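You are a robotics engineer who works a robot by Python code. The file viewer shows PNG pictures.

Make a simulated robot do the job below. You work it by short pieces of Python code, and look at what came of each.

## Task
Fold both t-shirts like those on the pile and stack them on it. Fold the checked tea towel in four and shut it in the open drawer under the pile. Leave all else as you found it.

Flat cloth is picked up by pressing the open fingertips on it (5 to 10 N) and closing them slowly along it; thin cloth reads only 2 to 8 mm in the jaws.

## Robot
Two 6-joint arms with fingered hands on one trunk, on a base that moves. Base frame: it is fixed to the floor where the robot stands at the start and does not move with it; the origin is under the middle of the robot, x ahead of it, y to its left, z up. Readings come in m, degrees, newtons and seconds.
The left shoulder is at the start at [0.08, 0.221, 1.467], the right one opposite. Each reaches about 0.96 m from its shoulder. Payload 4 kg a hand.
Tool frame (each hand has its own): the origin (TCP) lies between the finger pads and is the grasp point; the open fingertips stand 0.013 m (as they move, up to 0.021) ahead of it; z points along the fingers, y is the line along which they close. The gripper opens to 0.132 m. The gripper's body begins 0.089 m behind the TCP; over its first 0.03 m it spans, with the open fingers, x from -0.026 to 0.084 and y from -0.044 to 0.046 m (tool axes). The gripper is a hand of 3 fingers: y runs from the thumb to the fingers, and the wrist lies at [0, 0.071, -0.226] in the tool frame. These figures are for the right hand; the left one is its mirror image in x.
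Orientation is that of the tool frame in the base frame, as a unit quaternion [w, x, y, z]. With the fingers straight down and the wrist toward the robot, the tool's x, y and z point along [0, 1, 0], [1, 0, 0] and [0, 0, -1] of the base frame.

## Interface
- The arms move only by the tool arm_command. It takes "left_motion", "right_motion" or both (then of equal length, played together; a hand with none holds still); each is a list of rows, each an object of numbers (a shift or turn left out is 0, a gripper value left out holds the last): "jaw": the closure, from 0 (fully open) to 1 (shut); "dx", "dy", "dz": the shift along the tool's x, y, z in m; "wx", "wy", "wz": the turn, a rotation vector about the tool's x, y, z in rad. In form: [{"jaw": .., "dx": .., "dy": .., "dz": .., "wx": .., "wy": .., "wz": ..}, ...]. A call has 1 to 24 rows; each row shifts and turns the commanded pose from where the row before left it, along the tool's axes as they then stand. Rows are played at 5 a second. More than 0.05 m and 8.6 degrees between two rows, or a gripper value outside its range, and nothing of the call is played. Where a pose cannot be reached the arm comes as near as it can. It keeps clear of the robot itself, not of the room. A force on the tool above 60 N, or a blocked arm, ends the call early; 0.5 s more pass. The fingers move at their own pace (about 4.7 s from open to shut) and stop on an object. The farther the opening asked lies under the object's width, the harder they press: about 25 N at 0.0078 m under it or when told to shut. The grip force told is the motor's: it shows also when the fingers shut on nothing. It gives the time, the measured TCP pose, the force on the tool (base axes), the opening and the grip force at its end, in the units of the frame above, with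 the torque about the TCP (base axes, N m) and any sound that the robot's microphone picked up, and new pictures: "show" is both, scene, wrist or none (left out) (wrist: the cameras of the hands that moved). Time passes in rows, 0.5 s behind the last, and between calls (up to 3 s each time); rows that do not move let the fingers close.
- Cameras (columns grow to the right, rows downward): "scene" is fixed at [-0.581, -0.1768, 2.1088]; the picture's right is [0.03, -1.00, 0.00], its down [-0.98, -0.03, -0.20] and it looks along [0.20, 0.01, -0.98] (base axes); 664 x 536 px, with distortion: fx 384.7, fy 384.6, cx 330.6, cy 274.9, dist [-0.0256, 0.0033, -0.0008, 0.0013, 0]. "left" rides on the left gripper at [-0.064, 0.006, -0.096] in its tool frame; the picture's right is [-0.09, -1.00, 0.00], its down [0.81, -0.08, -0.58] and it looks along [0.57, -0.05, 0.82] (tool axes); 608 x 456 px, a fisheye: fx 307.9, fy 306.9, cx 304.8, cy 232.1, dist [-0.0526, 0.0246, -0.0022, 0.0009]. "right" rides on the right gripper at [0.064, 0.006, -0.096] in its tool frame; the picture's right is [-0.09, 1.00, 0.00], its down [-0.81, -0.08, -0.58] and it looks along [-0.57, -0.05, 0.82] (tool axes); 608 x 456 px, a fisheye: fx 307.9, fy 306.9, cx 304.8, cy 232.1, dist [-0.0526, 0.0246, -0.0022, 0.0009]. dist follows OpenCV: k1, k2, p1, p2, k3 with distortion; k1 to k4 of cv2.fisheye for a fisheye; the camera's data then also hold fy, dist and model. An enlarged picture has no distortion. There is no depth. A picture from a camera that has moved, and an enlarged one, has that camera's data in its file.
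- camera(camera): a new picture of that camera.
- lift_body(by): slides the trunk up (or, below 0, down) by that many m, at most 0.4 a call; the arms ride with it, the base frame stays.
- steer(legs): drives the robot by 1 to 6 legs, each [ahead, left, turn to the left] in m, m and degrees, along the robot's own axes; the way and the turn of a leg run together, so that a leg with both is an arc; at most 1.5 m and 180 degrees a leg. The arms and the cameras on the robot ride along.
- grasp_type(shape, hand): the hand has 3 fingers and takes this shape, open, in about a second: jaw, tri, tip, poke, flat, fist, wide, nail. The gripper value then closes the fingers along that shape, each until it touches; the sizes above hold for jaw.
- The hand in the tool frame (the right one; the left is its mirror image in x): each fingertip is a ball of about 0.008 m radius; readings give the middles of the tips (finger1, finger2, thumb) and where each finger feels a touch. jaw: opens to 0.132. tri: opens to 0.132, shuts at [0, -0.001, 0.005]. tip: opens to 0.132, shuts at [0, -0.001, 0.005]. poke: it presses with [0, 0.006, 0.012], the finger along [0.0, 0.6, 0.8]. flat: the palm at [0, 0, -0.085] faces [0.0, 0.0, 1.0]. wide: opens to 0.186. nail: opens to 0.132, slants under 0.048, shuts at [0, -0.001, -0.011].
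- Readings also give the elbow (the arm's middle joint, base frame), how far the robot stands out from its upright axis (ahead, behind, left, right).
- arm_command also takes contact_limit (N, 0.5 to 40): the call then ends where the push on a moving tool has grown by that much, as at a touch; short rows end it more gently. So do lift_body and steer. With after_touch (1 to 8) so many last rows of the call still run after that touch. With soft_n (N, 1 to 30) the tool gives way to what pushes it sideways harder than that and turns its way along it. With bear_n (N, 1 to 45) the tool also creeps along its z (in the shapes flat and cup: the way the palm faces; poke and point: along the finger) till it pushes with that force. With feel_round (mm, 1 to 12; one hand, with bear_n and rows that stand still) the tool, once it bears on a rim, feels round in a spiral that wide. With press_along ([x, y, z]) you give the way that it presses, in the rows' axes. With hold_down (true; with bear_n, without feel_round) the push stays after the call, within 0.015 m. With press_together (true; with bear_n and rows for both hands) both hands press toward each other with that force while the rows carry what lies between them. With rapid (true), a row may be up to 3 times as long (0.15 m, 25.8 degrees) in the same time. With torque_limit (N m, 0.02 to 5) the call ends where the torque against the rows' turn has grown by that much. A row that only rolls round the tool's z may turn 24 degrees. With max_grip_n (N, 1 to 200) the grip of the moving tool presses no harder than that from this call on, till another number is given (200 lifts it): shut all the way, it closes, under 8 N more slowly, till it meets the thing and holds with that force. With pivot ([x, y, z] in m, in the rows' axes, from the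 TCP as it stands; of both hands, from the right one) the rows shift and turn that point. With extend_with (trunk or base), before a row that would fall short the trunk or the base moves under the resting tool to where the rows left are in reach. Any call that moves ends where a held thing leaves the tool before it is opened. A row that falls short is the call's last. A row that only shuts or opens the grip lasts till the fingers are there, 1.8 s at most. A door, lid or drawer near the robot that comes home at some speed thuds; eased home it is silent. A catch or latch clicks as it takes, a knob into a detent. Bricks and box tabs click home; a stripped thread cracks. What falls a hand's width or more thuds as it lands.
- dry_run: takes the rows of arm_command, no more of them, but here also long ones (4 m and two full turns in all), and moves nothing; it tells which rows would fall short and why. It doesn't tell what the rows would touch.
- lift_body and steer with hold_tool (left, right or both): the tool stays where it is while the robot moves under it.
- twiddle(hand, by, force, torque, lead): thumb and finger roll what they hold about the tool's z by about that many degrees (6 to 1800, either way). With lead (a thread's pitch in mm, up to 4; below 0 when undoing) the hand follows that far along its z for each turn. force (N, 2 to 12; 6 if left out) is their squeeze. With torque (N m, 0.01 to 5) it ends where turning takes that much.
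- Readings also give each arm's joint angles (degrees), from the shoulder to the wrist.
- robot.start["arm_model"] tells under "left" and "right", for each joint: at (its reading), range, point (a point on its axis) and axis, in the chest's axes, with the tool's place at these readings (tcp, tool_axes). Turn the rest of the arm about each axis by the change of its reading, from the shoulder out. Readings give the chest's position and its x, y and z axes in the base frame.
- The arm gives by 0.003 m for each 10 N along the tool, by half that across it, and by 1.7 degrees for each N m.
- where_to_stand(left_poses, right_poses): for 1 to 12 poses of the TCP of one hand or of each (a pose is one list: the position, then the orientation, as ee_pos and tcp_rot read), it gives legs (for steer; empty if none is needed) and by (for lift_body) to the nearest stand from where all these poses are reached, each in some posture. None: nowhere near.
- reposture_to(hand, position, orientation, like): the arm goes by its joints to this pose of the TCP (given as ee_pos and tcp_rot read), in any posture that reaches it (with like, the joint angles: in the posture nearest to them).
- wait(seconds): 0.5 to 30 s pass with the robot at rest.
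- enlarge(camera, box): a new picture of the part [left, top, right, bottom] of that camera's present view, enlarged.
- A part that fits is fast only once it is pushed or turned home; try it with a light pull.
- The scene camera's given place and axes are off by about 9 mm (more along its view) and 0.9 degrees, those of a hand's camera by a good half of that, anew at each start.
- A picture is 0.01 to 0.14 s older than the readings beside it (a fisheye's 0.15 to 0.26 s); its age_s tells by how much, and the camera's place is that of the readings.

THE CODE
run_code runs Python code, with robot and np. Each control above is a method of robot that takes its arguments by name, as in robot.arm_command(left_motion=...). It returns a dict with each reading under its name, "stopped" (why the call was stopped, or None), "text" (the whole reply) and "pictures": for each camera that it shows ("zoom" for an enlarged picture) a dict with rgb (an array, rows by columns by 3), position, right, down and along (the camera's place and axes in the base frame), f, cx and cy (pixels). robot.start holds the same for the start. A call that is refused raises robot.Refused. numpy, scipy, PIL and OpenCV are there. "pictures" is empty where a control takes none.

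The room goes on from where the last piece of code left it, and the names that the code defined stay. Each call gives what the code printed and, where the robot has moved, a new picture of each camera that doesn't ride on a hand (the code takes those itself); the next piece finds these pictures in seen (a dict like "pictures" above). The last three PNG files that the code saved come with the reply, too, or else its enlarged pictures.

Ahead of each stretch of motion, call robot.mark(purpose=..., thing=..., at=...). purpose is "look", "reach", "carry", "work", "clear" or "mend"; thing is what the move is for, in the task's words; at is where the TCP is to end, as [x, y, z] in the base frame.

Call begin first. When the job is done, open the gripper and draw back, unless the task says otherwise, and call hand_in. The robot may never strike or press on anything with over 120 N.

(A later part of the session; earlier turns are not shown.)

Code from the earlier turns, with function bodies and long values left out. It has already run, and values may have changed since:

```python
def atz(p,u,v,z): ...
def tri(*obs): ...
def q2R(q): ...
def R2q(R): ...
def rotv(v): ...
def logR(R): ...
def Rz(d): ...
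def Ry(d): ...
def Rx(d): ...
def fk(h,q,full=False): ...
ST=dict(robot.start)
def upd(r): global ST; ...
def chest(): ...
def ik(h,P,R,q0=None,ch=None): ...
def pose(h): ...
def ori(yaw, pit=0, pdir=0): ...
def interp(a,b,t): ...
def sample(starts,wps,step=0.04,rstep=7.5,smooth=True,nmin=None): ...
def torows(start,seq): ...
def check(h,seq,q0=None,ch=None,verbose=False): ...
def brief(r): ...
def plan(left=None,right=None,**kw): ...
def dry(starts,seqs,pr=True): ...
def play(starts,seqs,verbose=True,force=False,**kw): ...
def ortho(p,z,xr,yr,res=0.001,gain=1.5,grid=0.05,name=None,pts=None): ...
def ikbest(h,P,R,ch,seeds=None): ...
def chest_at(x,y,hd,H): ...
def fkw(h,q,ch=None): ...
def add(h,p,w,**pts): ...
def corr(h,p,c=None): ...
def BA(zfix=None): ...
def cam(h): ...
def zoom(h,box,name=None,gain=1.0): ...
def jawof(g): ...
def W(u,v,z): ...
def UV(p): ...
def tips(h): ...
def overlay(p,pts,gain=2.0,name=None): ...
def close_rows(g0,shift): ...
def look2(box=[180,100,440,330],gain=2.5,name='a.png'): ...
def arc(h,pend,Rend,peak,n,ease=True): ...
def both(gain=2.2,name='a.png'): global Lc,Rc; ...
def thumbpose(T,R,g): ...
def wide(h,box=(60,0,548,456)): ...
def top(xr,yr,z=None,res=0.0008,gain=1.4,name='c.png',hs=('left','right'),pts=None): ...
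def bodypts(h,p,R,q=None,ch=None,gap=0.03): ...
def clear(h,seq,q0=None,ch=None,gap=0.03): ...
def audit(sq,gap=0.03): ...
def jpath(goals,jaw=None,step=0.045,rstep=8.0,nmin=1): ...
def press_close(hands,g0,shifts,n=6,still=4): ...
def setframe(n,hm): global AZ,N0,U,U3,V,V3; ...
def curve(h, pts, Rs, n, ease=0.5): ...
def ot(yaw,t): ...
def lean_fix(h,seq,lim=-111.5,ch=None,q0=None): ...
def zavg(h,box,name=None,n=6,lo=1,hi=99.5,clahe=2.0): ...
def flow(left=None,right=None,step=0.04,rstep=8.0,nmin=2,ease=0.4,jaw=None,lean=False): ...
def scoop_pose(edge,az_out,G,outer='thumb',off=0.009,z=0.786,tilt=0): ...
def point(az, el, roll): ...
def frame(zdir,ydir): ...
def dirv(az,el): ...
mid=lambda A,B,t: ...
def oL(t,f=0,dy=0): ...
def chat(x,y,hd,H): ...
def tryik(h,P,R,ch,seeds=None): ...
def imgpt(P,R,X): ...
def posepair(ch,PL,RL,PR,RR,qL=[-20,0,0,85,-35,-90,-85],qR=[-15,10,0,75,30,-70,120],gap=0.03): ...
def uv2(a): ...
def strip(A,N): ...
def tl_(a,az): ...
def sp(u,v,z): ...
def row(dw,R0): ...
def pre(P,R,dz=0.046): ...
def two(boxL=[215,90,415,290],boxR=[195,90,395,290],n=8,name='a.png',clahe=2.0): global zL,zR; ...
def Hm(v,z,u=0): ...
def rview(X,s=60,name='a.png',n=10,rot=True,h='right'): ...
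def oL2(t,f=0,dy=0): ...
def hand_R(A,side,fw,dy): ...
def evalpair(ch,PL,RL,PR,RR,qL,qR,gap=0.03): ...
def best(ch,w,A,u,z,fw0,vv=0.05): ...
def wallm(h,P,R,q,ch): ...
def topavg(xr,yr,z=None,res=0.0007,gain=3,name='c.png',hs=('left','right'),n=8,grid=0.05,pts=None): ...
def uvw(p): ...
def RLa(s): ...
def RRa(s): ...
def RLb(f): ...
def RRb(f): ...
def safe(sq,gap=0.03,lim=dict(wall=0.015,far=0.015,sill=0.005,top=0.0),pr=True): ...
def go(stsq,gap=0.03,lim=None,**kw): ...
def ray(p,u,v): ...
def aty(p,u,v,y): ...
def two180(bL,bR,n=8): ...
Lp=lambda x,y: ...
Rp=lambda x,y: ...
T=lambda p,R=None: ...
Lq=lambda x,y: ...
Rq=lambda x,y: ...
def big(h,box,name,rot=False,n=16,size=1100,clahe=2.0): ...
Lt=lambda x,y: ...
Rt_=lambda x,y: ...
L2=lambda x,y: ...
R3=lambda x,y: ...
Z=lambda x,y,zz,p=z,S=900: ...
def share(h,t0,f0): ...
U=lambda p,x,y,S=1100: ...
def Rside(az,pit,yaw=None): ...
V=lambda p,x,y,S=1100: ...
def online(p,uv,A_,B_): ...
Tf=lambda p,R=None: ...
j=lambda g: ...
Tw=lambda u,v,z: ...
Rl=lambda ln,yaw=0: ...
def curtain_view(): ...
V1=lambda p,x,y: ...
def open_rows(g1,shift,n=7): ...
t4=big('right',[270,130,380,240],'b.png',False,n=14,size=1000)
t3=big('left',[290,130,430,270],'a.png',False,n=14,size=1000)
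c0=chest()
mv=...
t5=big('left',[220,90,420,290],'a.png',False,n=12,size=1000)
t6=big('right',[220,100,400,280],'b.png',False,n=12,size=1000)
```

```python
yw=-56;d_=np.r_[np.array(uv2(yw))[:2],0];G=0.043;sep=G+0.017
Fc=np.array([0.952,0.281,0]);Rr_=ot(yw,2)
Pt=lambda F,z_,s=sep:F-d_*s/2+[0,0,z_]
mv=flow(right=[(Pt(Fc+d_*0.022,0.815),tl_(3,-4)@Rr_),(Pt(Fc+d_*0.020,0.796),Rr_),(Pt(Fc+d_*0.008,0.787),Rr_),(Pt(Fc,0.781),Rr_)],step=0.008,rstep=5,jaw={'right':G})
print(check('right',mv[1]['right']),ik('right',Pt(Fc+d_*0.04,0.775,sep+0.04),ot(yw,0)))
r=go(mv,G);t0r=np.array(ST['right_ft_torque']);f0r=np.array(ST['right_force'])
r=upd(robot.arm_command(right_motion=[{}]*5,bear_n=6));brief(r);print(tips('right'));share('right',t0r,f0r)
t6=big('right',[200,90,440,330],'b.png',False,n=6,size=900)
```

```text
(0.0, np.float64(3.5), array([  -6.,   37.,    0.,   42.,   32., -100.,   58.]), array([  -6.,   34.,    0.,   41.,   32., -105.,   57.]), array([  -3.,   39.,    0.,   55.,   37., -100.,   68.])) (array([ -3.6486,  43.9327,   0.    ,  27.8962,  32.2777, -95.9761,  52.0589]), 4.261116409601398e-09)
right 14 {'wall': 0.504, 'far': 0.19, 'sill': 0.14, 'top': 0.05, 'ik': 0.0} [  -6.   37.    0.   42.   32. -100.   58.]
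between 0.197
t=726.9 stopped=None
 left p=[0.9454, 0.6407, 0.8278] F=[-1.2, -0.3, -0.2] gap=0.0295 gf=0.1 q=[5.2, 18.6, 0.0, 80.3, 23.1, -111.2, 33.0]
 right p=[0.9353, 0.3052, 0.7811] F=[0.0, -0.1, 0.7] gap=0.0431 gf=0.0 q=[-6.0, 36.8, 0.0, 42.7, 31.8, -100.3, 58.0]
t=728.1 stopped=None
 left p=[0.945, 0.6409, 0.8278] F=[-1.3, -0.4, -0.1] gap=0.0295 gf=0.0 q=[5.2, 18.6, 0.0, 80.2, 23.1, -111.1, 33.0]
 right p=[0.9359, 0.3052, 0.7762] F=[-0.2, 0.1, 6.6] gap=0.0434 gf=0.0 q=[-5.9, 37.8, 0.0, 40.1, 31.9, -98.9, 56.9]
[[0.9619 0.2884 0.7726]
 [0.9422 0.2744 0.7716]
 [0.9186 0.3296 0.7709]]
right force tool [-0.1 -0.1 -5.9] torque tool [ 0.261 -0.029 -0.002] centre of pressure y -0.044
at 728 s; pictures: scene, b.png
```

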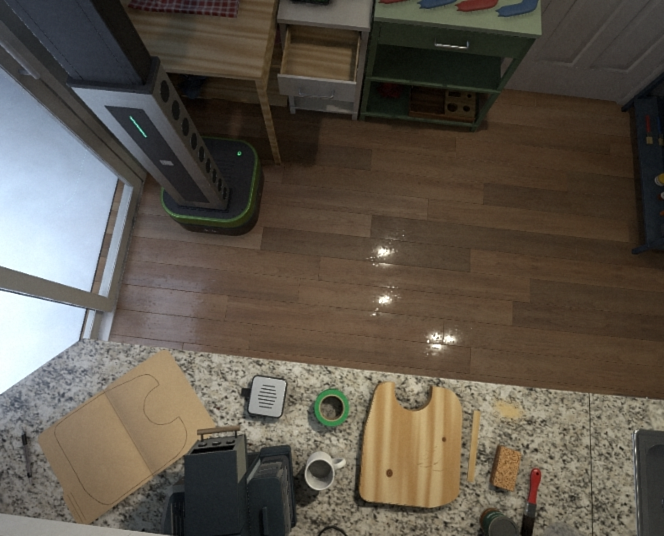

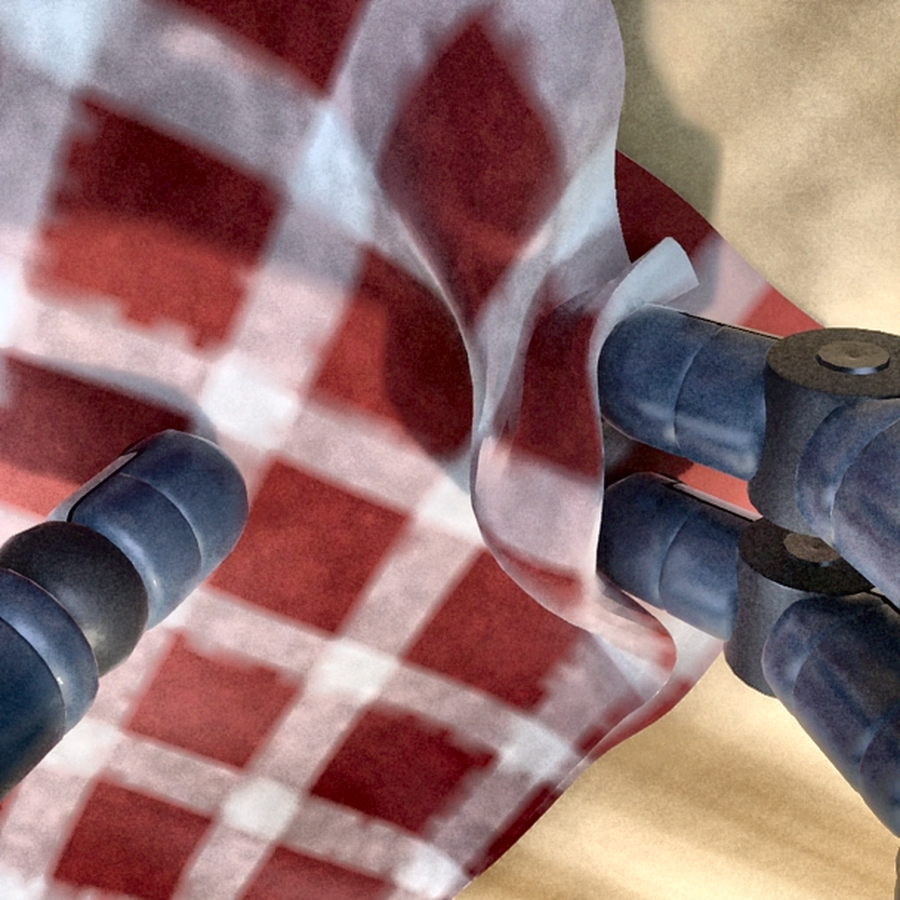

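```python
P0,R0=pose('right');Tt=tips('right')[2]
def about(T,R,g): return np.array(T)-R@np.array([0,-(g+0.017)/2,0.004])
sq=[]
for t_,g in [(6,0.043),(11,0.044),(16,0.046),(20,0.052),(22,0.06),(22,0.066)]:
    R=ot(yw,t_);sq.append([about(Tt+[0,0,-0.0005],R,g),R,j(g)])
print(check('right',sq))
r=go(({'right':(P0,R0)},{'right':sq}),G);print(tips('right'))
t6=big('right',[200,90,440,330],'b.png',False,n=6,size=900)
```

```text
(0.0, np.float64(6.0), array([-12.,  28.,   0.,  60.,  16., -96.,  65.]), array([-13.,  28.,   0.,  46.,  16., -98.,  59.]), array([ -7.,  35.,   0.,  60.,  29., -96.,  65.]))
right 6 {'wall': 0.476, 'far': 0.212, 'sill': 0.162, 'top': 0.035, 'ik': 0.0} [-12.  28.   0.  60.  16. -96.  65.]
between 0.165
t=729.9 stopped=None
 left p=[0.9453, 0.6406, 0.8279] F=[-1.3, -0.4, -0.2] gap=0.0295 gf=0.1 q=[5.2, 18.7, 0.0, 80.1, 23.1, -111.1, 33.0]
 right p=[0.9399, 0.2988, 0.7912] F=[0.0, -1.7, 8.2] gap=0.0667 gf=0.0 q=[-12.3, 27.5, 0.0, 61.4, 16.6, -96.3, 64.9]
[[0.9724 0.2728 0.8013]
 [0.952  0.2589 0.8017]
 [0.9178 0.3318 0.7726]]
at 730 s; pictures: scene, b.png
```

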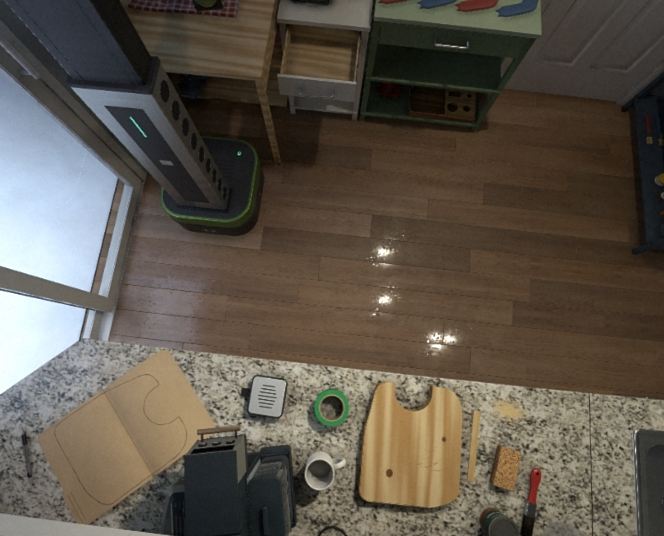

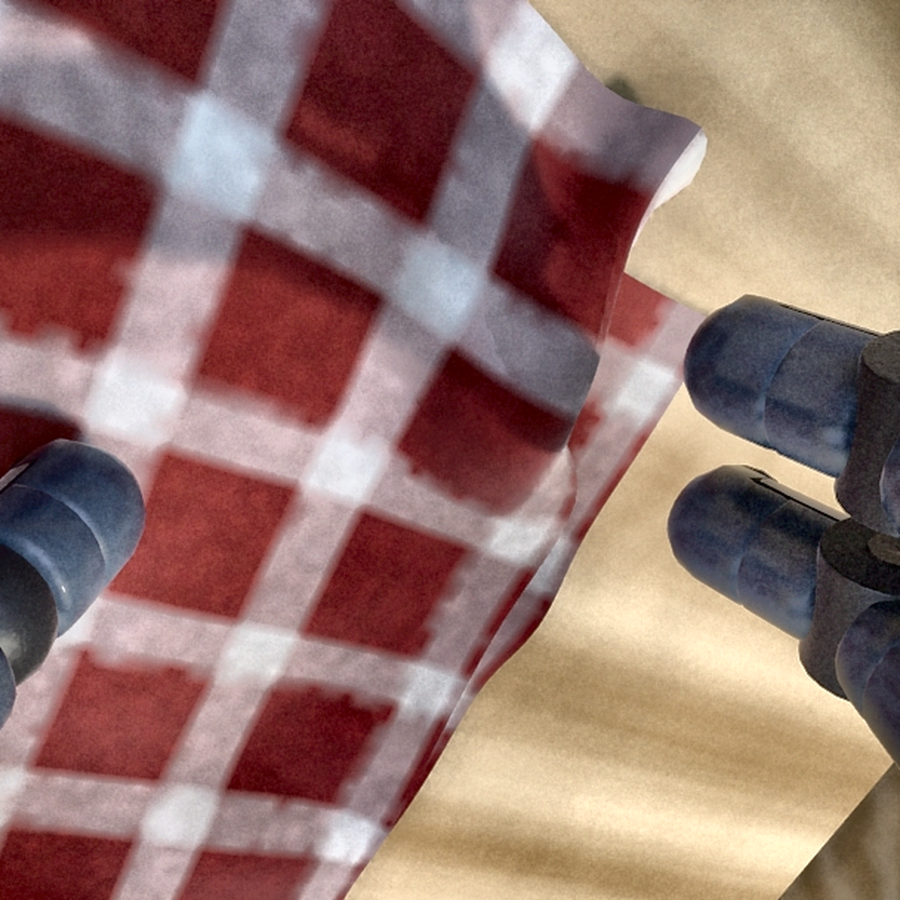

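```python
T0=np.array([0.887,0.644,0]);F0=np.array([0.937,0.672,0]);yw0=np.degrees(np.arctan2(*(F0-T0)[1::-1]));G=float(np.linalg.norm(F0-T0))-0.017;print(yw0,G)
Pm=(T0+F0)/2
for t_ in (0,2,4,6): print(t_,ik('left',Pm+[0,0,0.777],ot(yw0,t_),[3,35,0,45,21,-110,33]))
print(ik('left',[0.941,0.6585,0.775],ori(15),[3,35,0,45,21,-110,33]))
```

```text
29.248826336546973 0.04030619512757766
0 (array([   5.6635,   32.568 ,    0.    ,   47.4487,   19.3211, -115.    ,   30.8349]), 0.010001579642546072)
2 (array([   5.2794,   30.0071,    0.    ,   52.366 ,   18.7137, -115.    ,   31.4864]), 0.008919830992829622)
4 (array([   4.908 ,   27.854 ,    0.    ,   56.5235,   18.0179, -115.    ,   31.9319]), 0.006929421643409283)
6 (array([   4.5437,   26.0691,    0.    ,   59.9968,   17.2621, -115.    ,   32.2319]), 0.004285511107584859)
(array([   4.1734,   41.2156,    0.    ,   32.9468,   10.2289, -112.8439,   15.4638]), 1.31985906225894e-07)
at 730 s; pictures: none, as the robot has not moved
```

```python
T0=np.array([0.908,0.649,0]);F0=np.array([0.937,0.672,0]);yw0=np.degrees(np.arctan2(*(F0-T0)[1::-1]));G=float(np.linalg.norm(F0-T0))-0.017;print(yw0,G)
Pm=(T0+F0)/2;Rl_=ot(yw0,2)
mv=flow(left=[(Pm+[0.003,0,0.812],tl_(12,-4)@Rl_),(Pm+[0.001,0,0.795],tl_(5,-4)@Rl_),(Pm+[0,0,0.782],Rl_)],step=0.009,rstep=5,jaw={'left':G})
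print(check('left',mv[1]['left']))
r=go(mv,G);t0l=np.array(ST['left_ft_torque']);f0l=np.array(ST['left_force'])
r=upd(robot.arm_command(left_motion=[{}]*5,bear_n=6));brief(r);print(tips('left'));share('left',t0l,f0l)
t5=big('left',[190,90,430,330],'a.png',False,n=6,size=900)
```

```text
38.41805534482199 0.020013511046643527
(0.0007, np.float64(4.9), array([   7.,   30.,    0.,   54.,   23., -115.,   40.]), array([   6.,   19.,    0.,   54.,   23., -115.,   34.]), array([   7.,   30.,    0.,   79.,   24., -112.,   40.]))
left 9 {'wall': 0.129, 'far': 0.232, 'sill': 0.182, 'top': 0.051, 'ik': 0.001} [   7.   30.    0.   54.   23. -115.   40.]
between 0.173
t=732.3 stopped=None
 left p=[0.9219, 0.6606, 0.7822] F=[-0.6, -0.1, 0.6] gap=0.0205 gf=0.0 q=[6.6, 29.2, 0.0, 55.8, 23.7, -115.0, 40.0]
 right p=[0.9391, 0.2999, 0.7914] F=[-0.9, 0.5, 7.7] gap=0.066 gf=0.0 q=[-12.3, 27.6, 0.0, 61.3, 16.7, -96.5, 65.0]
t=733.6 stopped=None
 left p=[0.922, 0.661, 0.7773] F=[-0.8, -0.1, 2.9] gap=0.0217 gf=0.1 q=[6.7, 29.4, 0.0, 54.6, 23.4, -114.0, 39.5]
 right p=[0.939, 0.3, 0.7913] F=[-1.3, 1.6, 8.1] gap=0.0657 gf=0.0 q=[-12.3, 27.6, 0.0, 61.3, 16.7, -96.4, 65.1]
[[0.9438 0.6625 0.7729]
 [0.9291 0.6819 0.7729]
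 [0.9068 0.6494 0.772 ]]
left force tool [ 0.1 -0.1 -2.3] torque tool [ 0.003 -0.034 -0.041] centre of pressure y -0.0009
at 734 s; pictures: scene, a.png
```

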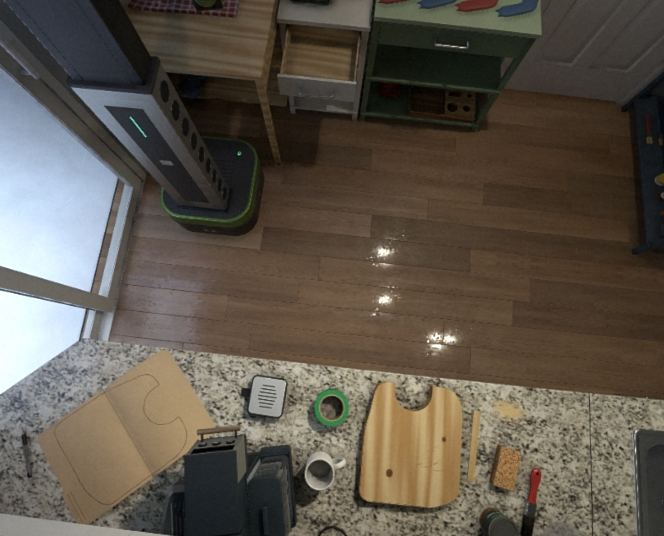

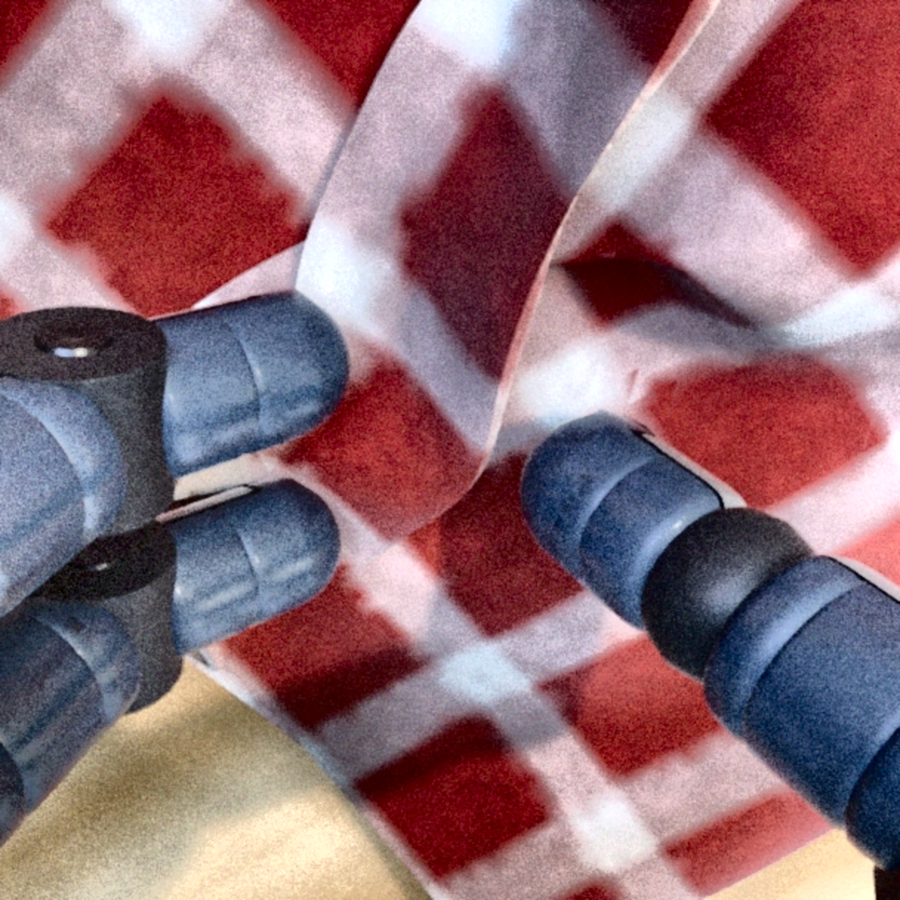

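```python
P0,R0=pose('left');Tt=tips('left')[2];sq=[]
n=11
for i in range(1,n+1):
    s=i/n;Fx=np.array([0.9365,0.672])+s*np.array([0.054,0.004]);dd=Fx-Tt[:2];g=np.linalg.norm(dd)-0.017;R=ot(np.degrees(np.arctan2(dd[1],dd[0])),2*(1-s)-0.3*s)
    sq.append([Tt-R@np.array([0,-(g+0.017)/2,0.004]),R,j(g)])
sq=[[P0,R0,None]]*2+sq+[sq[-1]]
print(check('left',sq))
r=go(({'left':(P0,R0)},{'left':sq}),0.07,bear_n=6);print(tips('left'));share('left',t0l,f0l)
t5=big('left',[160,50,460,350],'a.png',False,n=6,size=900)
```

```text
(0.0, np.float64(4.8), array([   5.,   45.,    0.,   26.,   11., -109.,   17.]), array([   5.,   30.,    0.,   26.,   11., -115.,   17.]), array([   7.,   45.,    0.,   54.,   23., -109.,   39.]))
left 14 {'wall': 0.128, 'far': 0.186, 'sill': 0.136, 'top': 0.046, 'ik': 0.0} [   5.   45.    0.   26.   11. -109.   17.]
between 0.177
t=737.1 stopped=None
 left p=[0.9514, 0.6632, 0.777] F=[-1.5, 0.8, 7.7] gap=0.0728 gf=3.8 q=[4.7, 43.8, 0.0, 28.7, 11.2, -110.4, 17.5]
 right p=[0.9389, 0.2998, 0.7912] F=[-0.9, 0.7, 7.3] gap=0.0657 gf=0.0 q=[-12.3, 27.6, 0.0, 61.2, 16.7, -96.3, 65.0]
[[0.9977 0.6651 0.7724]
 [0.9935 0.6888 0.7724]
 [0.9095 0.6493 0.7726]]
left force tool [ 1.2 -0.5 -7.1] torque tool [-0.411  0.005 -0.073] centre of pressure y 0.0588
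at 737 s; pictures: scene, a.png
```

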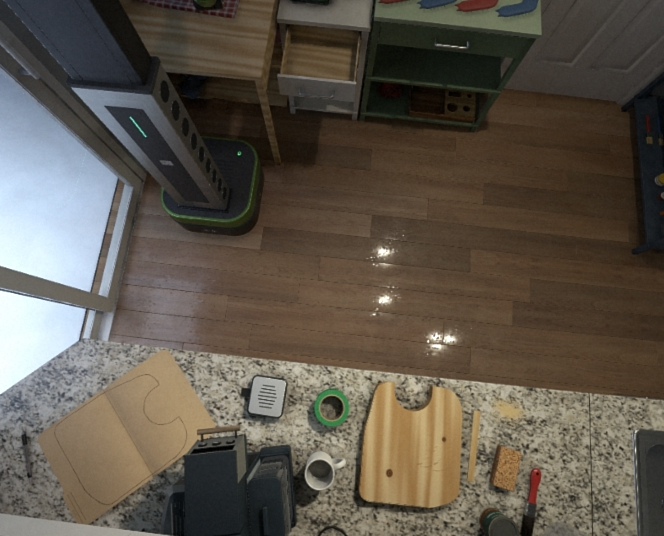

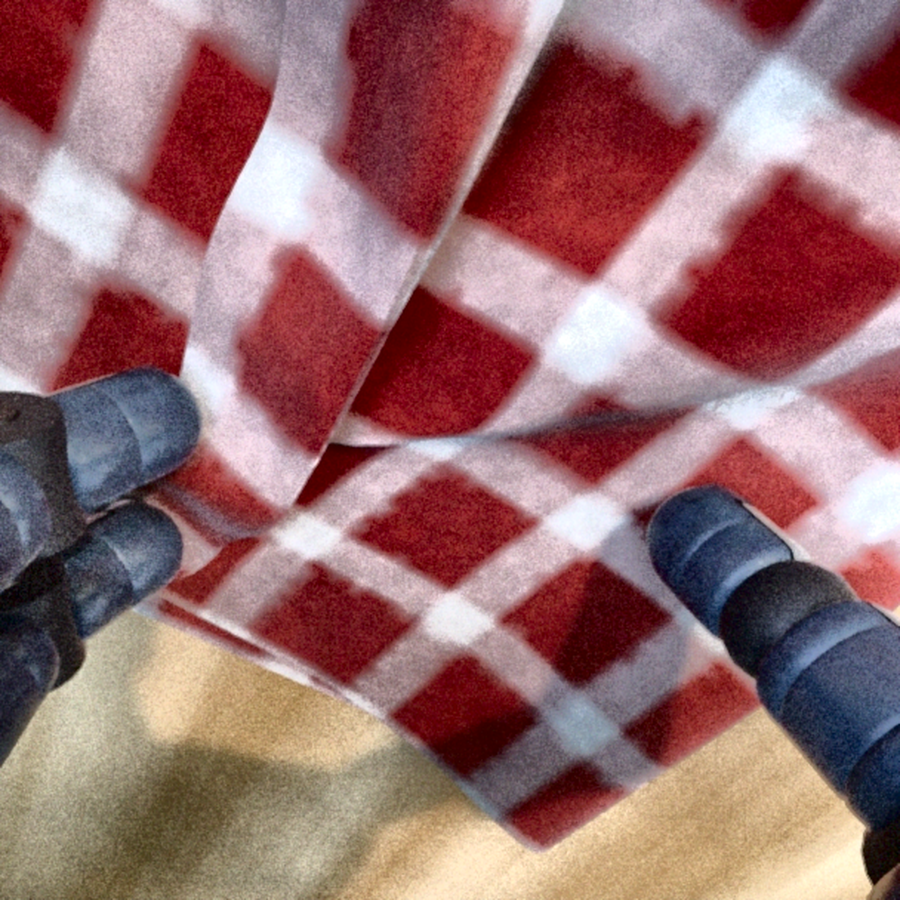

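```python
P0,R0=pose('left');tp=tips('left');Tt=tp[2];Fm=(tp[0]+tp[1])/2;sq=[]
def two_tips(T,F):
    dd=F-T;g=np.linalg.norm(dd)-0.017;R=ot(np.degrees(np.arctan2(dd[1],dd[0])),np.degrees(np.arcsin((dd[2]+0.001)/np.linalg.norm(dd))))
    return [T-R@np.array([0,-(g+0.017)/2,0.004]),R,j(min(g,0.13))]
T1=Tt+[0,0,-0.0022];F1=Fm+[0,0,0.0003]
a0=two_tips(T1,F1);a0[2]=None
r=go(({'left':(P0,R0)},{'left':[a0]*4}),0.07,bear_n=6);print(tips('left'));share('left',t0l,f0l)
```

```text
left 4 {'wall': 0.144, 'far': 0.191, 'sill': 0.141, 'top': 0.045, 'ik': 0.0} [   5.   42.    0.   32.   11. -110.   18.]
between 0.176
STOP stopped in row 3 (left hand): the held thing left the tool; the commanded pose is now the measured one []
t=738.1 stopped=stopped in row 3 (left hand): the held thing left the tool; the commanded pose is now the measured one
 left p=[0.9549, 0.6631, 0.777] F=[0.2, 0.7, 3.6] gap=0.0713 gf=0.1 q=[4.8, 42.2, 0.0, 32.1, 11.3, -111.1, 17.6]
 right p=[0.9394, 0.2995, 0.7916] F=[-0.9, -0.8, 2.0] gap=0.0663 gf=0.0 q=[-12.3, 27.5, 0.0, 61.6, 16.9, -96.8, 65.1]
[[1.0013 0.6651 0.7734]
 [0.9908 0.688  0.7733]
 [0.9108 0.6492 0.7712]]
left force tool [ 0.5  1.1 -3. ] torque tool [-0.085  0.004 -0.02 ] centre of pressure y 0.0243
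at 738 s; pictures: scene
```

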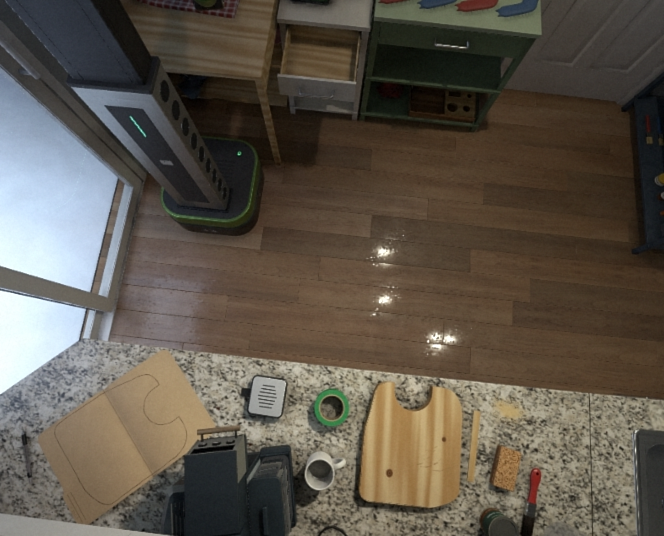

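```python
P0,R0=pose('left');tp=tips('left');Tt=tp[2];Fm=(tp[0]+tp[1])/2
R1=tl_(0.7,15)@R0
r=go(({'left':(P0,R0)},{'left':[[P0,R1,None]]*4}),0.07,bear_n=6);print(tips('left'));share('left',t0l,f0l)
```

```text
left 4 {'wall': 0.143, 'far': 0.189, 'sill': 0.139, 'top': 0.046, 'ik': 0.0} [   5.   42.    0.   33.   11. -111.   18.]
between 0.177
t=739.6 stopped=None
 left p=[0.9528, 0.6623, 0.7772] F=[-1.8, 0.0, 6.9] gap=0.0722 gf=0.1 q=[4.8, 41.5, 0.0, 33.3, 11.4, -111.5, 17.6]
 right p=[0.9388, 0.2999, 0.7914] F=[-0.8, -0.5, 1.5] gap=0.0657 gf=0.1 q=[-12.3, 27.5, 0.0, 61.4, 16.8, -96.6, 65.1]
[[0.9995 0.665  0.772 ]
 [0.9904 0.6863 0.7732]
 [0.9105 0.6487 0.7713]]
left force tool [ 0.4 -0.9 -6.3] torque tool [ 0.269  0.013 -0.01 ] centre of pressure y -0.0407
at 740 s; pictures: scene
```

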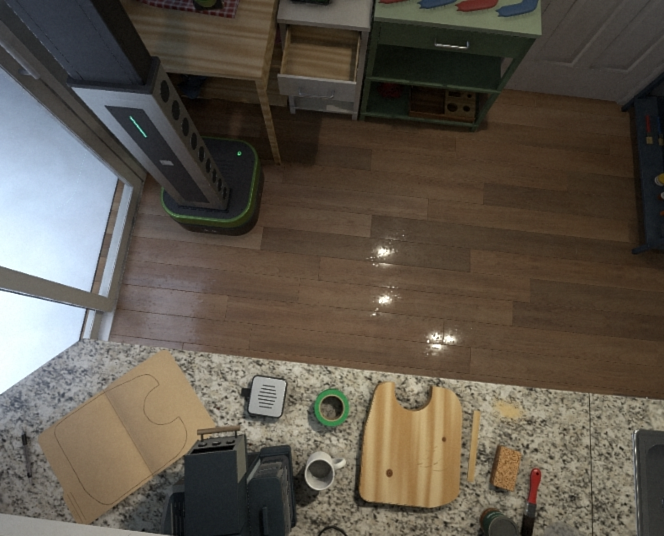

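```python
P0,R0=pose('left');tp=tips('left');Tt=tp[2];Fm=(tp[0]+tp[1])/2;n=10
b0=two_tips(Tt,Fm);dP=P0-b0[0];dR=b0[1].T@R0;print(dP,np.degrees(logR(dR)))
sq=[]
for i in range(1,n+1):
    a_=two_tips(Tt+np.array([-0.046,0.0,0])*i/n,Fm+[0.002*i/n,0,-0.0006*i/n]);sq.append([a_[0]+dP,a_[1]@dR,a_[2]])
sq=sq+[sq[-1]]
print(check('left',sq))
r=play({'left':(P0,R0)},{'left':sq},force=True,bear_n=6);print(tips('left'));share('left',t0l,f0l)
t5=big('left',[130,30,490,390],'a.png',False,n=6,size=900)
```

```text
[0.0002 0.0002 0.0007] [-0.0321 -0.1558 -0.0987]
(0.0049, np.float64(1.1), array([   4.,   39.,    0.,   38.,    8., -115.,   12.]), array([   4.,   39.,    0.,   32.,    8., -115.,   12.]), array([   5.,   42.,    0.,   38.,   11., -111.,   17.]))
STOP None ['left hand out of reach, approached as far as the arm can: row 10 (row 10: joint 5 at its end (1 is at the shoulder); short by 0.001 m and 0.0 degrees)']
t=742.4 stopped=None
 left p=[0.9325, 0.6621, 0.7759] F=[-1.9, -0.8, 12.2] gap=0.1153 gf=6.9 q=[4.2, 36.9, 0.0, 41.4, 8.3, -116.5, 12.9]
 right p=[0.9383, 0.2996, 0.7911] F=[-0.6, 0.2, 0.6] gap=0.0651 gf=0.0 q=[-12.4, 27.5, 0.0, 61.3, 16.7, -96.5, 65.1]
[[0.9928 0.6631 0.7696]
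 [0.9905 0.6862 0.769 ]
 [0.8696 0.6486 0.7704]]
left force tool [ -0.4  -1.3 -11.6] torque tool [ 0.443 -0.017 -0.06 ] centre of pressure y -0.0369
at 743 s; pictures: scene, a.png
```

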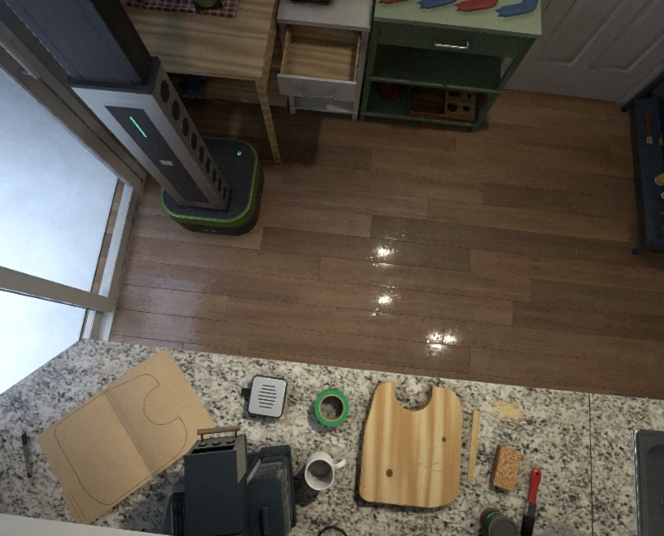

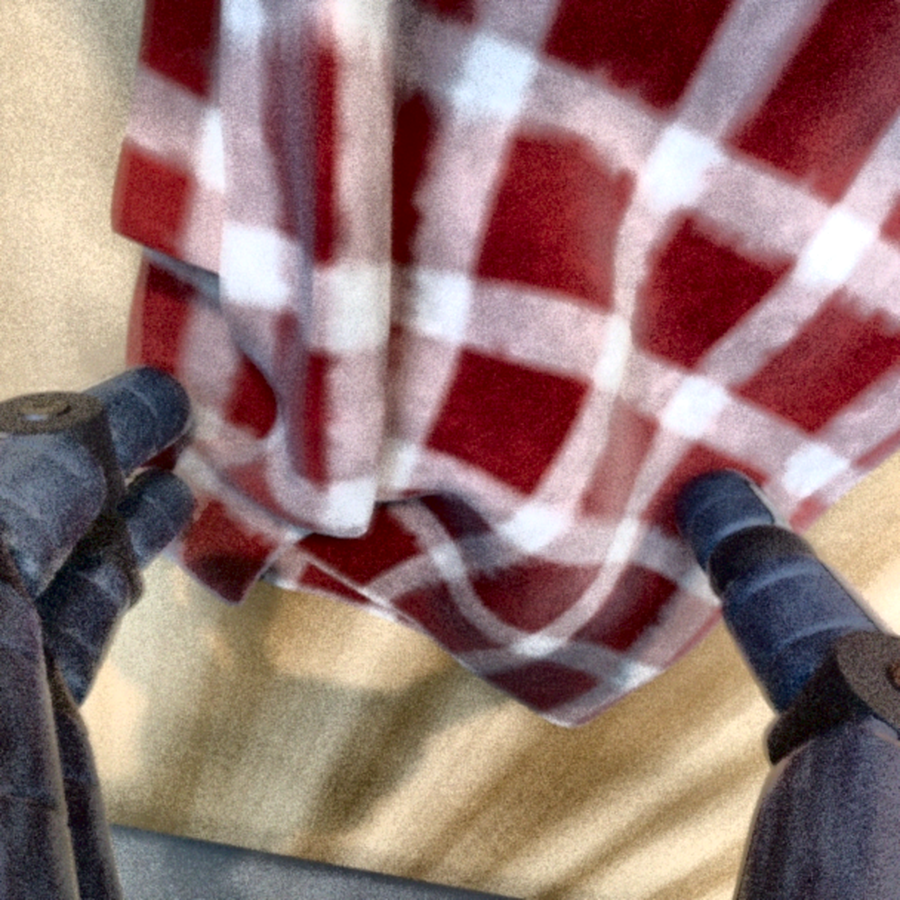

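```python
robot.mark(purpose='clear',thing='tea towel',at=[0.95,0.36,0.90])
pl,Rl0=pose('left');pr,Rr0=pose('right')
mv=flow(left=[(pl+[0.002,0,0.035],tl_(9,-4)@Rl0),([0.92,0.635,0.87],tl_(16,-4)@ori(50)),([0.90,0.62,0.91],tl_(15,-4)@ori(86))],right=[(pr+[0,0,0.03],Rr0),([0.945,0.32,0.87],ot(-78,10)),([0.95,0.345,0.91],tl_(5,-4)@ori(-94))],step=0.02,rstep=6,lean=True,jaw={'left':0.07,'right':0.07})
r=go(mv,0.07)
both(2.0,'a.png')
topavg((0.76,1.08),(0.18,0.78),z=0.766,res=0.001,gain=2.0,n=6,name='c.png')
```

```text
lean [18. 18. 16. 16. 16. 16. 16. 14. 13. 11. 10.  8.  6.  5.  3.  2.  0.  0.]
lean [0. 0. 0. 0. 0. 0. 0. 0. 0. 0. 0. 0. 0. 0. 0. 0. 0. 0.]
left 18 {'wall': 0.138, 'far': 0.261, 'sill': 0.235, 'top': 0.031, 'ik': 0.0} [   7.   10.    0.  103.   42. -101.   91.]
right 18 {'wall': 0.458, 'far': 0.198, 'sill': 0.15, 'top': 0.046, 'ik': 0.0} [ -8.  27.   0.  80.  39. -94. 104.]
between 0.138
left hand would fall short: row 1 (row 1: joint 5 at its end (1 is at the shoulder); short by 0.01 m and 20.0 degrees; another posture of the arm reaches the last pose; with extend_with the robot looks for a place from which the rows are in reach)
left fingertips at the last pose, as now bent (base frame): [[0.915, 0.678, 0.904], [0.892, 0.682, 0.898], [0.894, 0.557, 0.902]]
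right fingertips at the last pose, as now bent (base frame): [[0.96, 0.303, 0.906], [0.936, 0.304, 0.904], [0.954, 0.386, 0.906]]
Traceback (most recent call last):
  File "code323", line 4, in <module>
    r=go(mv,0.07)
  File "code226", line 21, in go
    return play(st,sq,**kw)
  File "code8", line 13, in play
    if not force and not dry(starts,seqs): raise RuntimeError('dry run fails')
                                           ^^^^^^^^^^^^^^^^^^^^^^^^^^^^^^^^^^^
RuntimeError: dry run fails
at 743 s; pictures: scene
```

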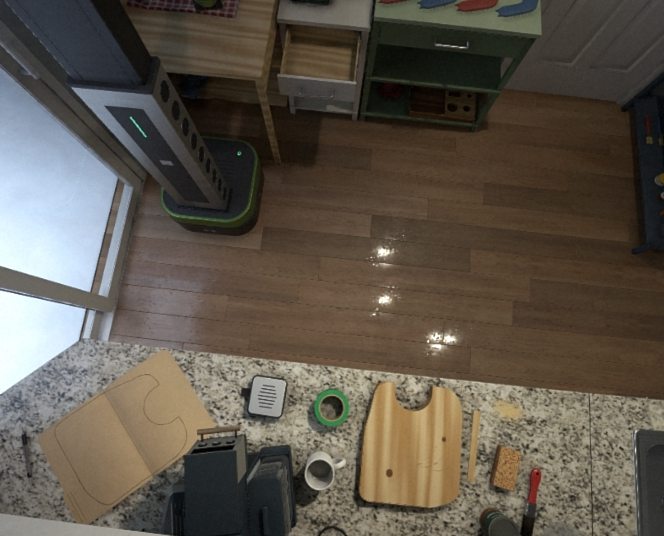

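```python
wl=[(pl+[0.008,0,0.018],tl_(8,-4)@Rz(6)@Rl0),(pl+[0.008,-0.005,0.05],tl_(18,-4)@Rz(20)@Rl0),([0.925,0.64,0.87],tl_(20,-4)@ori(58)),([0.90,0.62,0.91],tl_(15,-4)@ori(86))]
mv=flow(left=wl,right=[(pr+[0,0,0.03],Rr0),([0.945,0.32,0.87],ot(-78,10)),([0.95,0.345,0.91],tl_(5,-4)@ori(-94))],step=0.02,rstep=6)
for h in mv[1]:
    for i,x in enumerate(mv[1][h]):
        if i>=5: x[2]=j(0.07)
print(check('left',mv[1]['left']))
r=go(mv,0.07)
both(2.0,'a.png')
topavg((0.76,1.08),(0.18,0.78),z=0.766,res=0.001,gain=2.0,n=6,name='c.png')
```

```text
(0.0076, np.float64(8.1), array([   7.,   10.,    0.,  103.,   42., -101.,   91.]), array([   4.,   10.,    0.,   43.,   10., -115.,   15.]), array([   8.,   36.,    0.,  103.,   42., -101.,   91.]))
left 17 {'wall': 0.129, 'far': 0.211, 'sill': 0.161, 'top': 0.049, 'ik': 0.008} [   7.   10.    0.  103.   42. -101.   91.]
right 17 {'wall': 0.458, 'far': 0.198, 'sill': 0.15, 'top': 0.047, 'ik': 0.0} [ -8.  27.   0.  80.  39. -94. 104.]
between 0.138
Traceback (most recent call last):
  File "code324", line 7, in <module>
    r=go(mv,0.07)
  File "code226", line 20, in go
    if not (safe(sq,gap) if lim is None else safe(sq,gap,lim)): raise RuntimeError('margins too small')
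                                                                ^^^^^^^^^^^^^^^^^^^^^^^^^^^^^^^^^^^^^^^
RuntimeError: margins too small
at 743 s; pictures: none, as the robot has not moved
```

```python
wl=[(pl+[0.012,0,0.012],tl_(3,-4)@Rz(3)@Rl0),(pl+[0.035,-0.003,0.04],tl_(14,-4)@Rz(18)@Rl0),([0.945,0.64,0.87],tl_(20,-4)@ori(58)),([0.90,0.62,0.91],tl_(15,-4)@ori(86))]
mv=flow(left=wl,right=[(pr+[0,0,0.03],Rr0),([0.945,0.32,0.87],ot(-78,10)),([0.95,0.345,0.91],tl_(5,-4)@ori(-94))],step=0.02,rstep=6)
for h in mv[1]:
    for i,x in enumerate(mv[1][h]):
        if i>=5: x[2]=j(0.07)
print(check('left',mv[1]['left'],verbose=False));print(np.array([x[0] for x in mv[1]['left'][:4]]))
q=ST['left_joint angles']
for x in mv[1]['left'][:8]:
    q,e=ik('left',x[0],x[1],q);print(q.round(1),round(e,4))
```

```text
(0.0042, np.float64(6.2), array([   7.,   10.,    0.,  103.,   42., -101.,   91.]), array([   4.,   10.,    0.,   40.,    9., -115.,   14.]), array([   8.,   38.,    0.,  103.,   42., -101.,   91.]))
[[0.9394 0.6621 0.7827]
 [0.9463 0.6621 0.7898]
 [0.9538 0.6617 0.7968]
 [0.9614 0.6609 0.8039]]
[   4.4   37.9    0.    40.3    9.3 -115.    14.3] 0.0034
[   4.7   36.6    0.    44.1   10.9 -115.    16.4] 0.0042
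[   5.2   34.3    0.    49.8   13.5 -115.    19.7] 0.0026
[   5.7   32.3    0.    55.    16.1 -114.6   23.3] 0.0
[   6.1   30.     0.    60.1   18.8 -113.3   27.2] 0.0
[   6.6   27.8    0.    65.2   21.9 -112.6   32. ] 0.0
[   7.    25.8    0.    69.8   25.5 -112.3   37.6] 0.0
[   7.3   23.6    0.    74.9   28.9 -111.7   43.5] 0.0
at 743 s; pictures: none, as the robot has not moved
```

```python
for i,dx in enumerate((0.006,0.008,0.006,0.003)): mv[1]['left'][i][0]=mv[1]['left'][i][0]+[dx,0,0]
print(check('left',mv[1]['left']));safe(mv[1],0.07)
r=play(*mv)
both(2.0,'a.png')
topavg((0.76,1.08),(0.18,0.78),z=0.766,res=0.001,gain=2.0,n=6,name='c.png')
```

```text
(0.0, np.float64(6.3), array([   7.,   10.,    0.,  103.,   42., -101.,   91.]), array([   4.,   10.,    0.,   40.,    9., -115.,   14.]), array([   8.,   39.,    0.,  103.,   42., -101.,   91.]))
left 17 {'wall': 0.125, 'far': 0.198, 'sill': 0.148, 'top': 0.051, 'ik': 0.0} [   7.   10.    0.  103.   42. -101.   91.]
right 17 {'wall': 0.458, 'far': 0.198, 'sill': 0.15, 'top': 0.047, 'ik': 0.0} [ -8.  27.   0.  80.  39. -94. 104.]
between 0.138
t=746.8 stopped=None
 left p=[0.8974, 0.6204, 0.9068] F=[-1.1, -0.1, -0.2] gap=0.0688 gf=0.1 q=[6.7, 9.3, 0.0, 104.3, 42.2, -100.5, 90.3]
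 right p=[0.9504, 0.3451, 0.9102] F=[-0.8, -0.2, 0.4] gap=0.0698 gf=0.1 q=[-8.5, 26.9, 0.0, 80.5, 38.7, -94.2, 104.3]
at 747 s; pictures: scene, a.png, c.png
```

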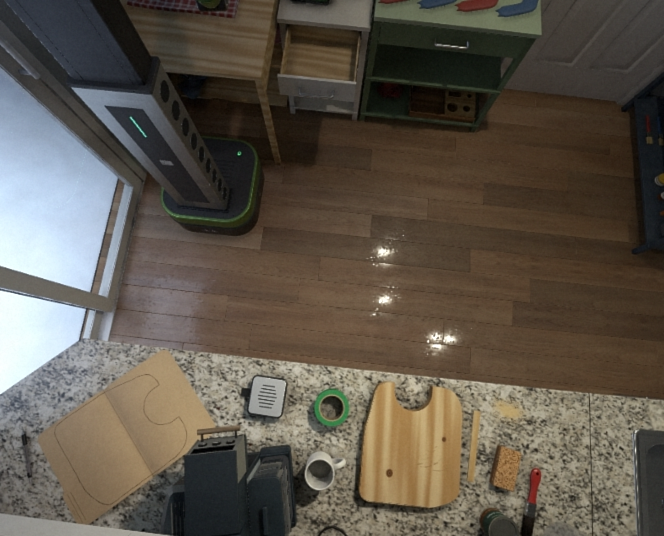

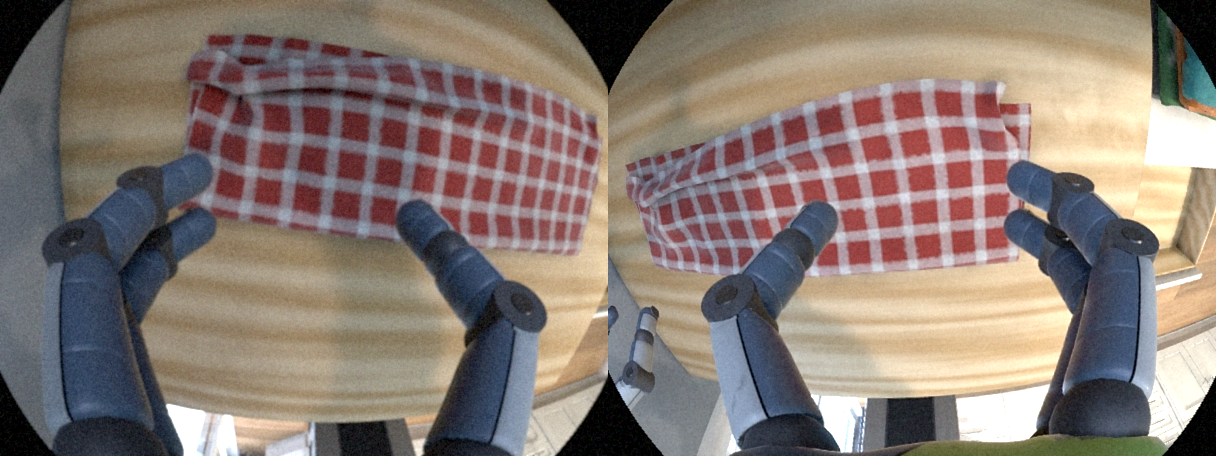

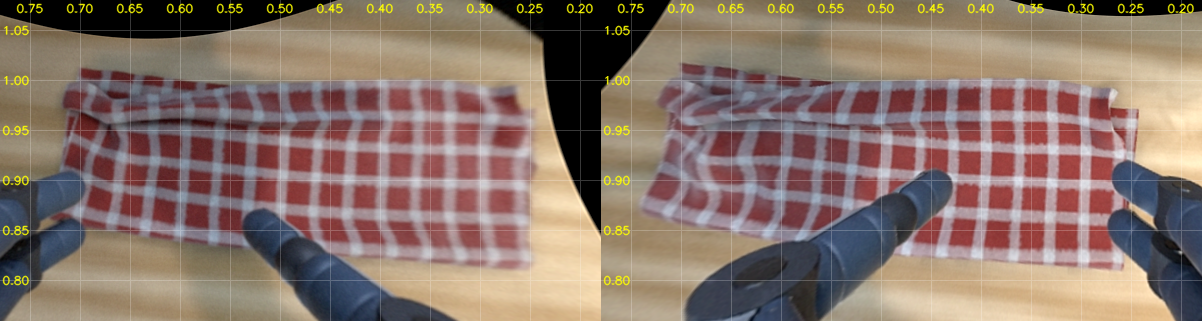

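```python
t1=big('left',[160,10,400,250],'a.png',False,n=14,size=1100)
t2=big('right',[10,100,210,300],'b.png',False,n=14,size=1100)
```

```text
at 747 s; pictures: a.png, b.png
```

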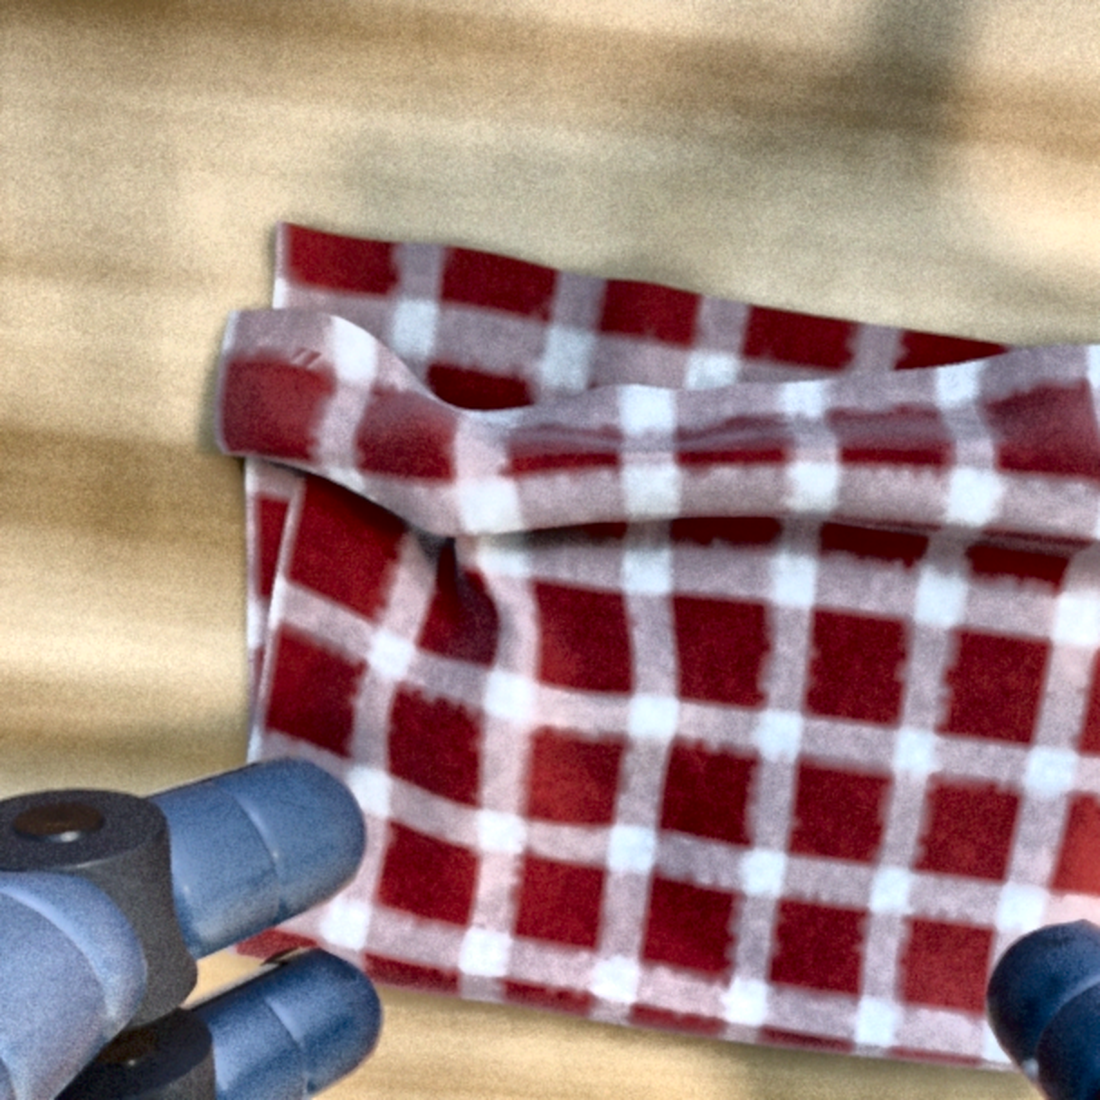

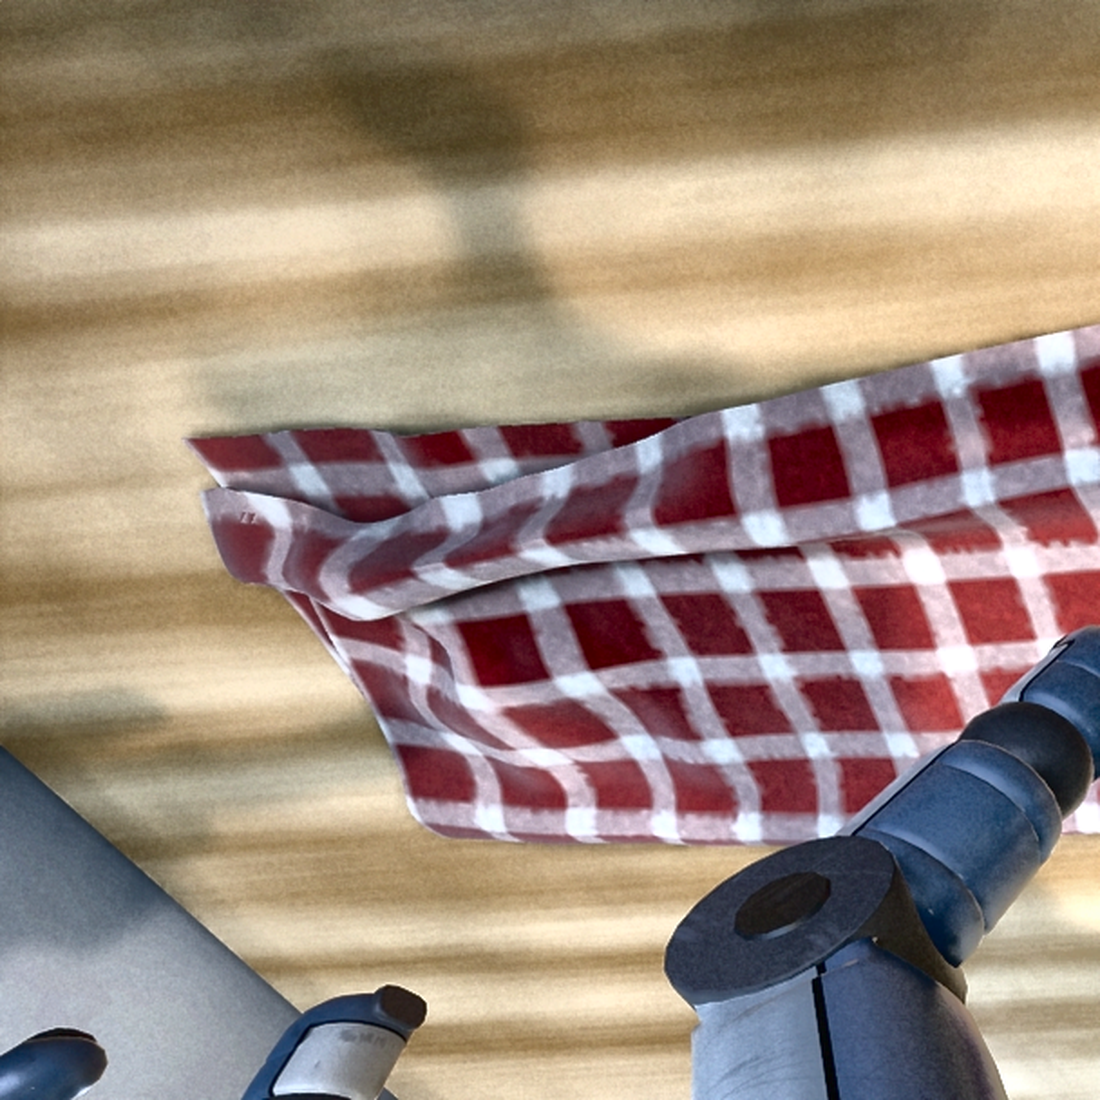

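```python
for n_,a_,b_ in [('botFL',(283,222),(185,438)),('topFL',(232,312),(203,492)),('pleat3',(648,490),(440,577)),('pleat5',(972,497),(648,542)),('s5x1',(345,925),(488,820)),('s5x4',(745,1002),(748,828)),('s3x4',(778,735),(682,672))]:
    X,e=tri(V(t1,*a_),V(t2,*b_));print(n_,X.round(4),e)
print('foldL',atz(*V(t1,235,948),0.768))
t3=big('right',[200,50,460,310],'a.png',False,n=10,size=1000)
t4=big('left',[370,40,600,270],'b.png',False,n=10,size=1000)
```

```text
botFL [1.0152 0.701  0.7645] [0.0022, 0.0022]
topFL [1.     0.7141 0.7621] [0.0019, 0.0019]
pleat3 [0.9657 0.6269 0.7883] [0.0024, 0.0024]
pleat5 [0.9655 0.561  0.7849] [0.0016, 0.0016]
s5x1 [0.8726 0.6989 0.7756] [0.0018, 0.0018]
s5x4 [0.8533 0.6018 0.7755] [0.001, 0.001]
s3x4 [0.9169 0.5959 0.7667] [0.0012, 0.0012]
foldL [0.8626 0.7287 0.768 ]
at 747 s; pictures: a.png, b.png
```

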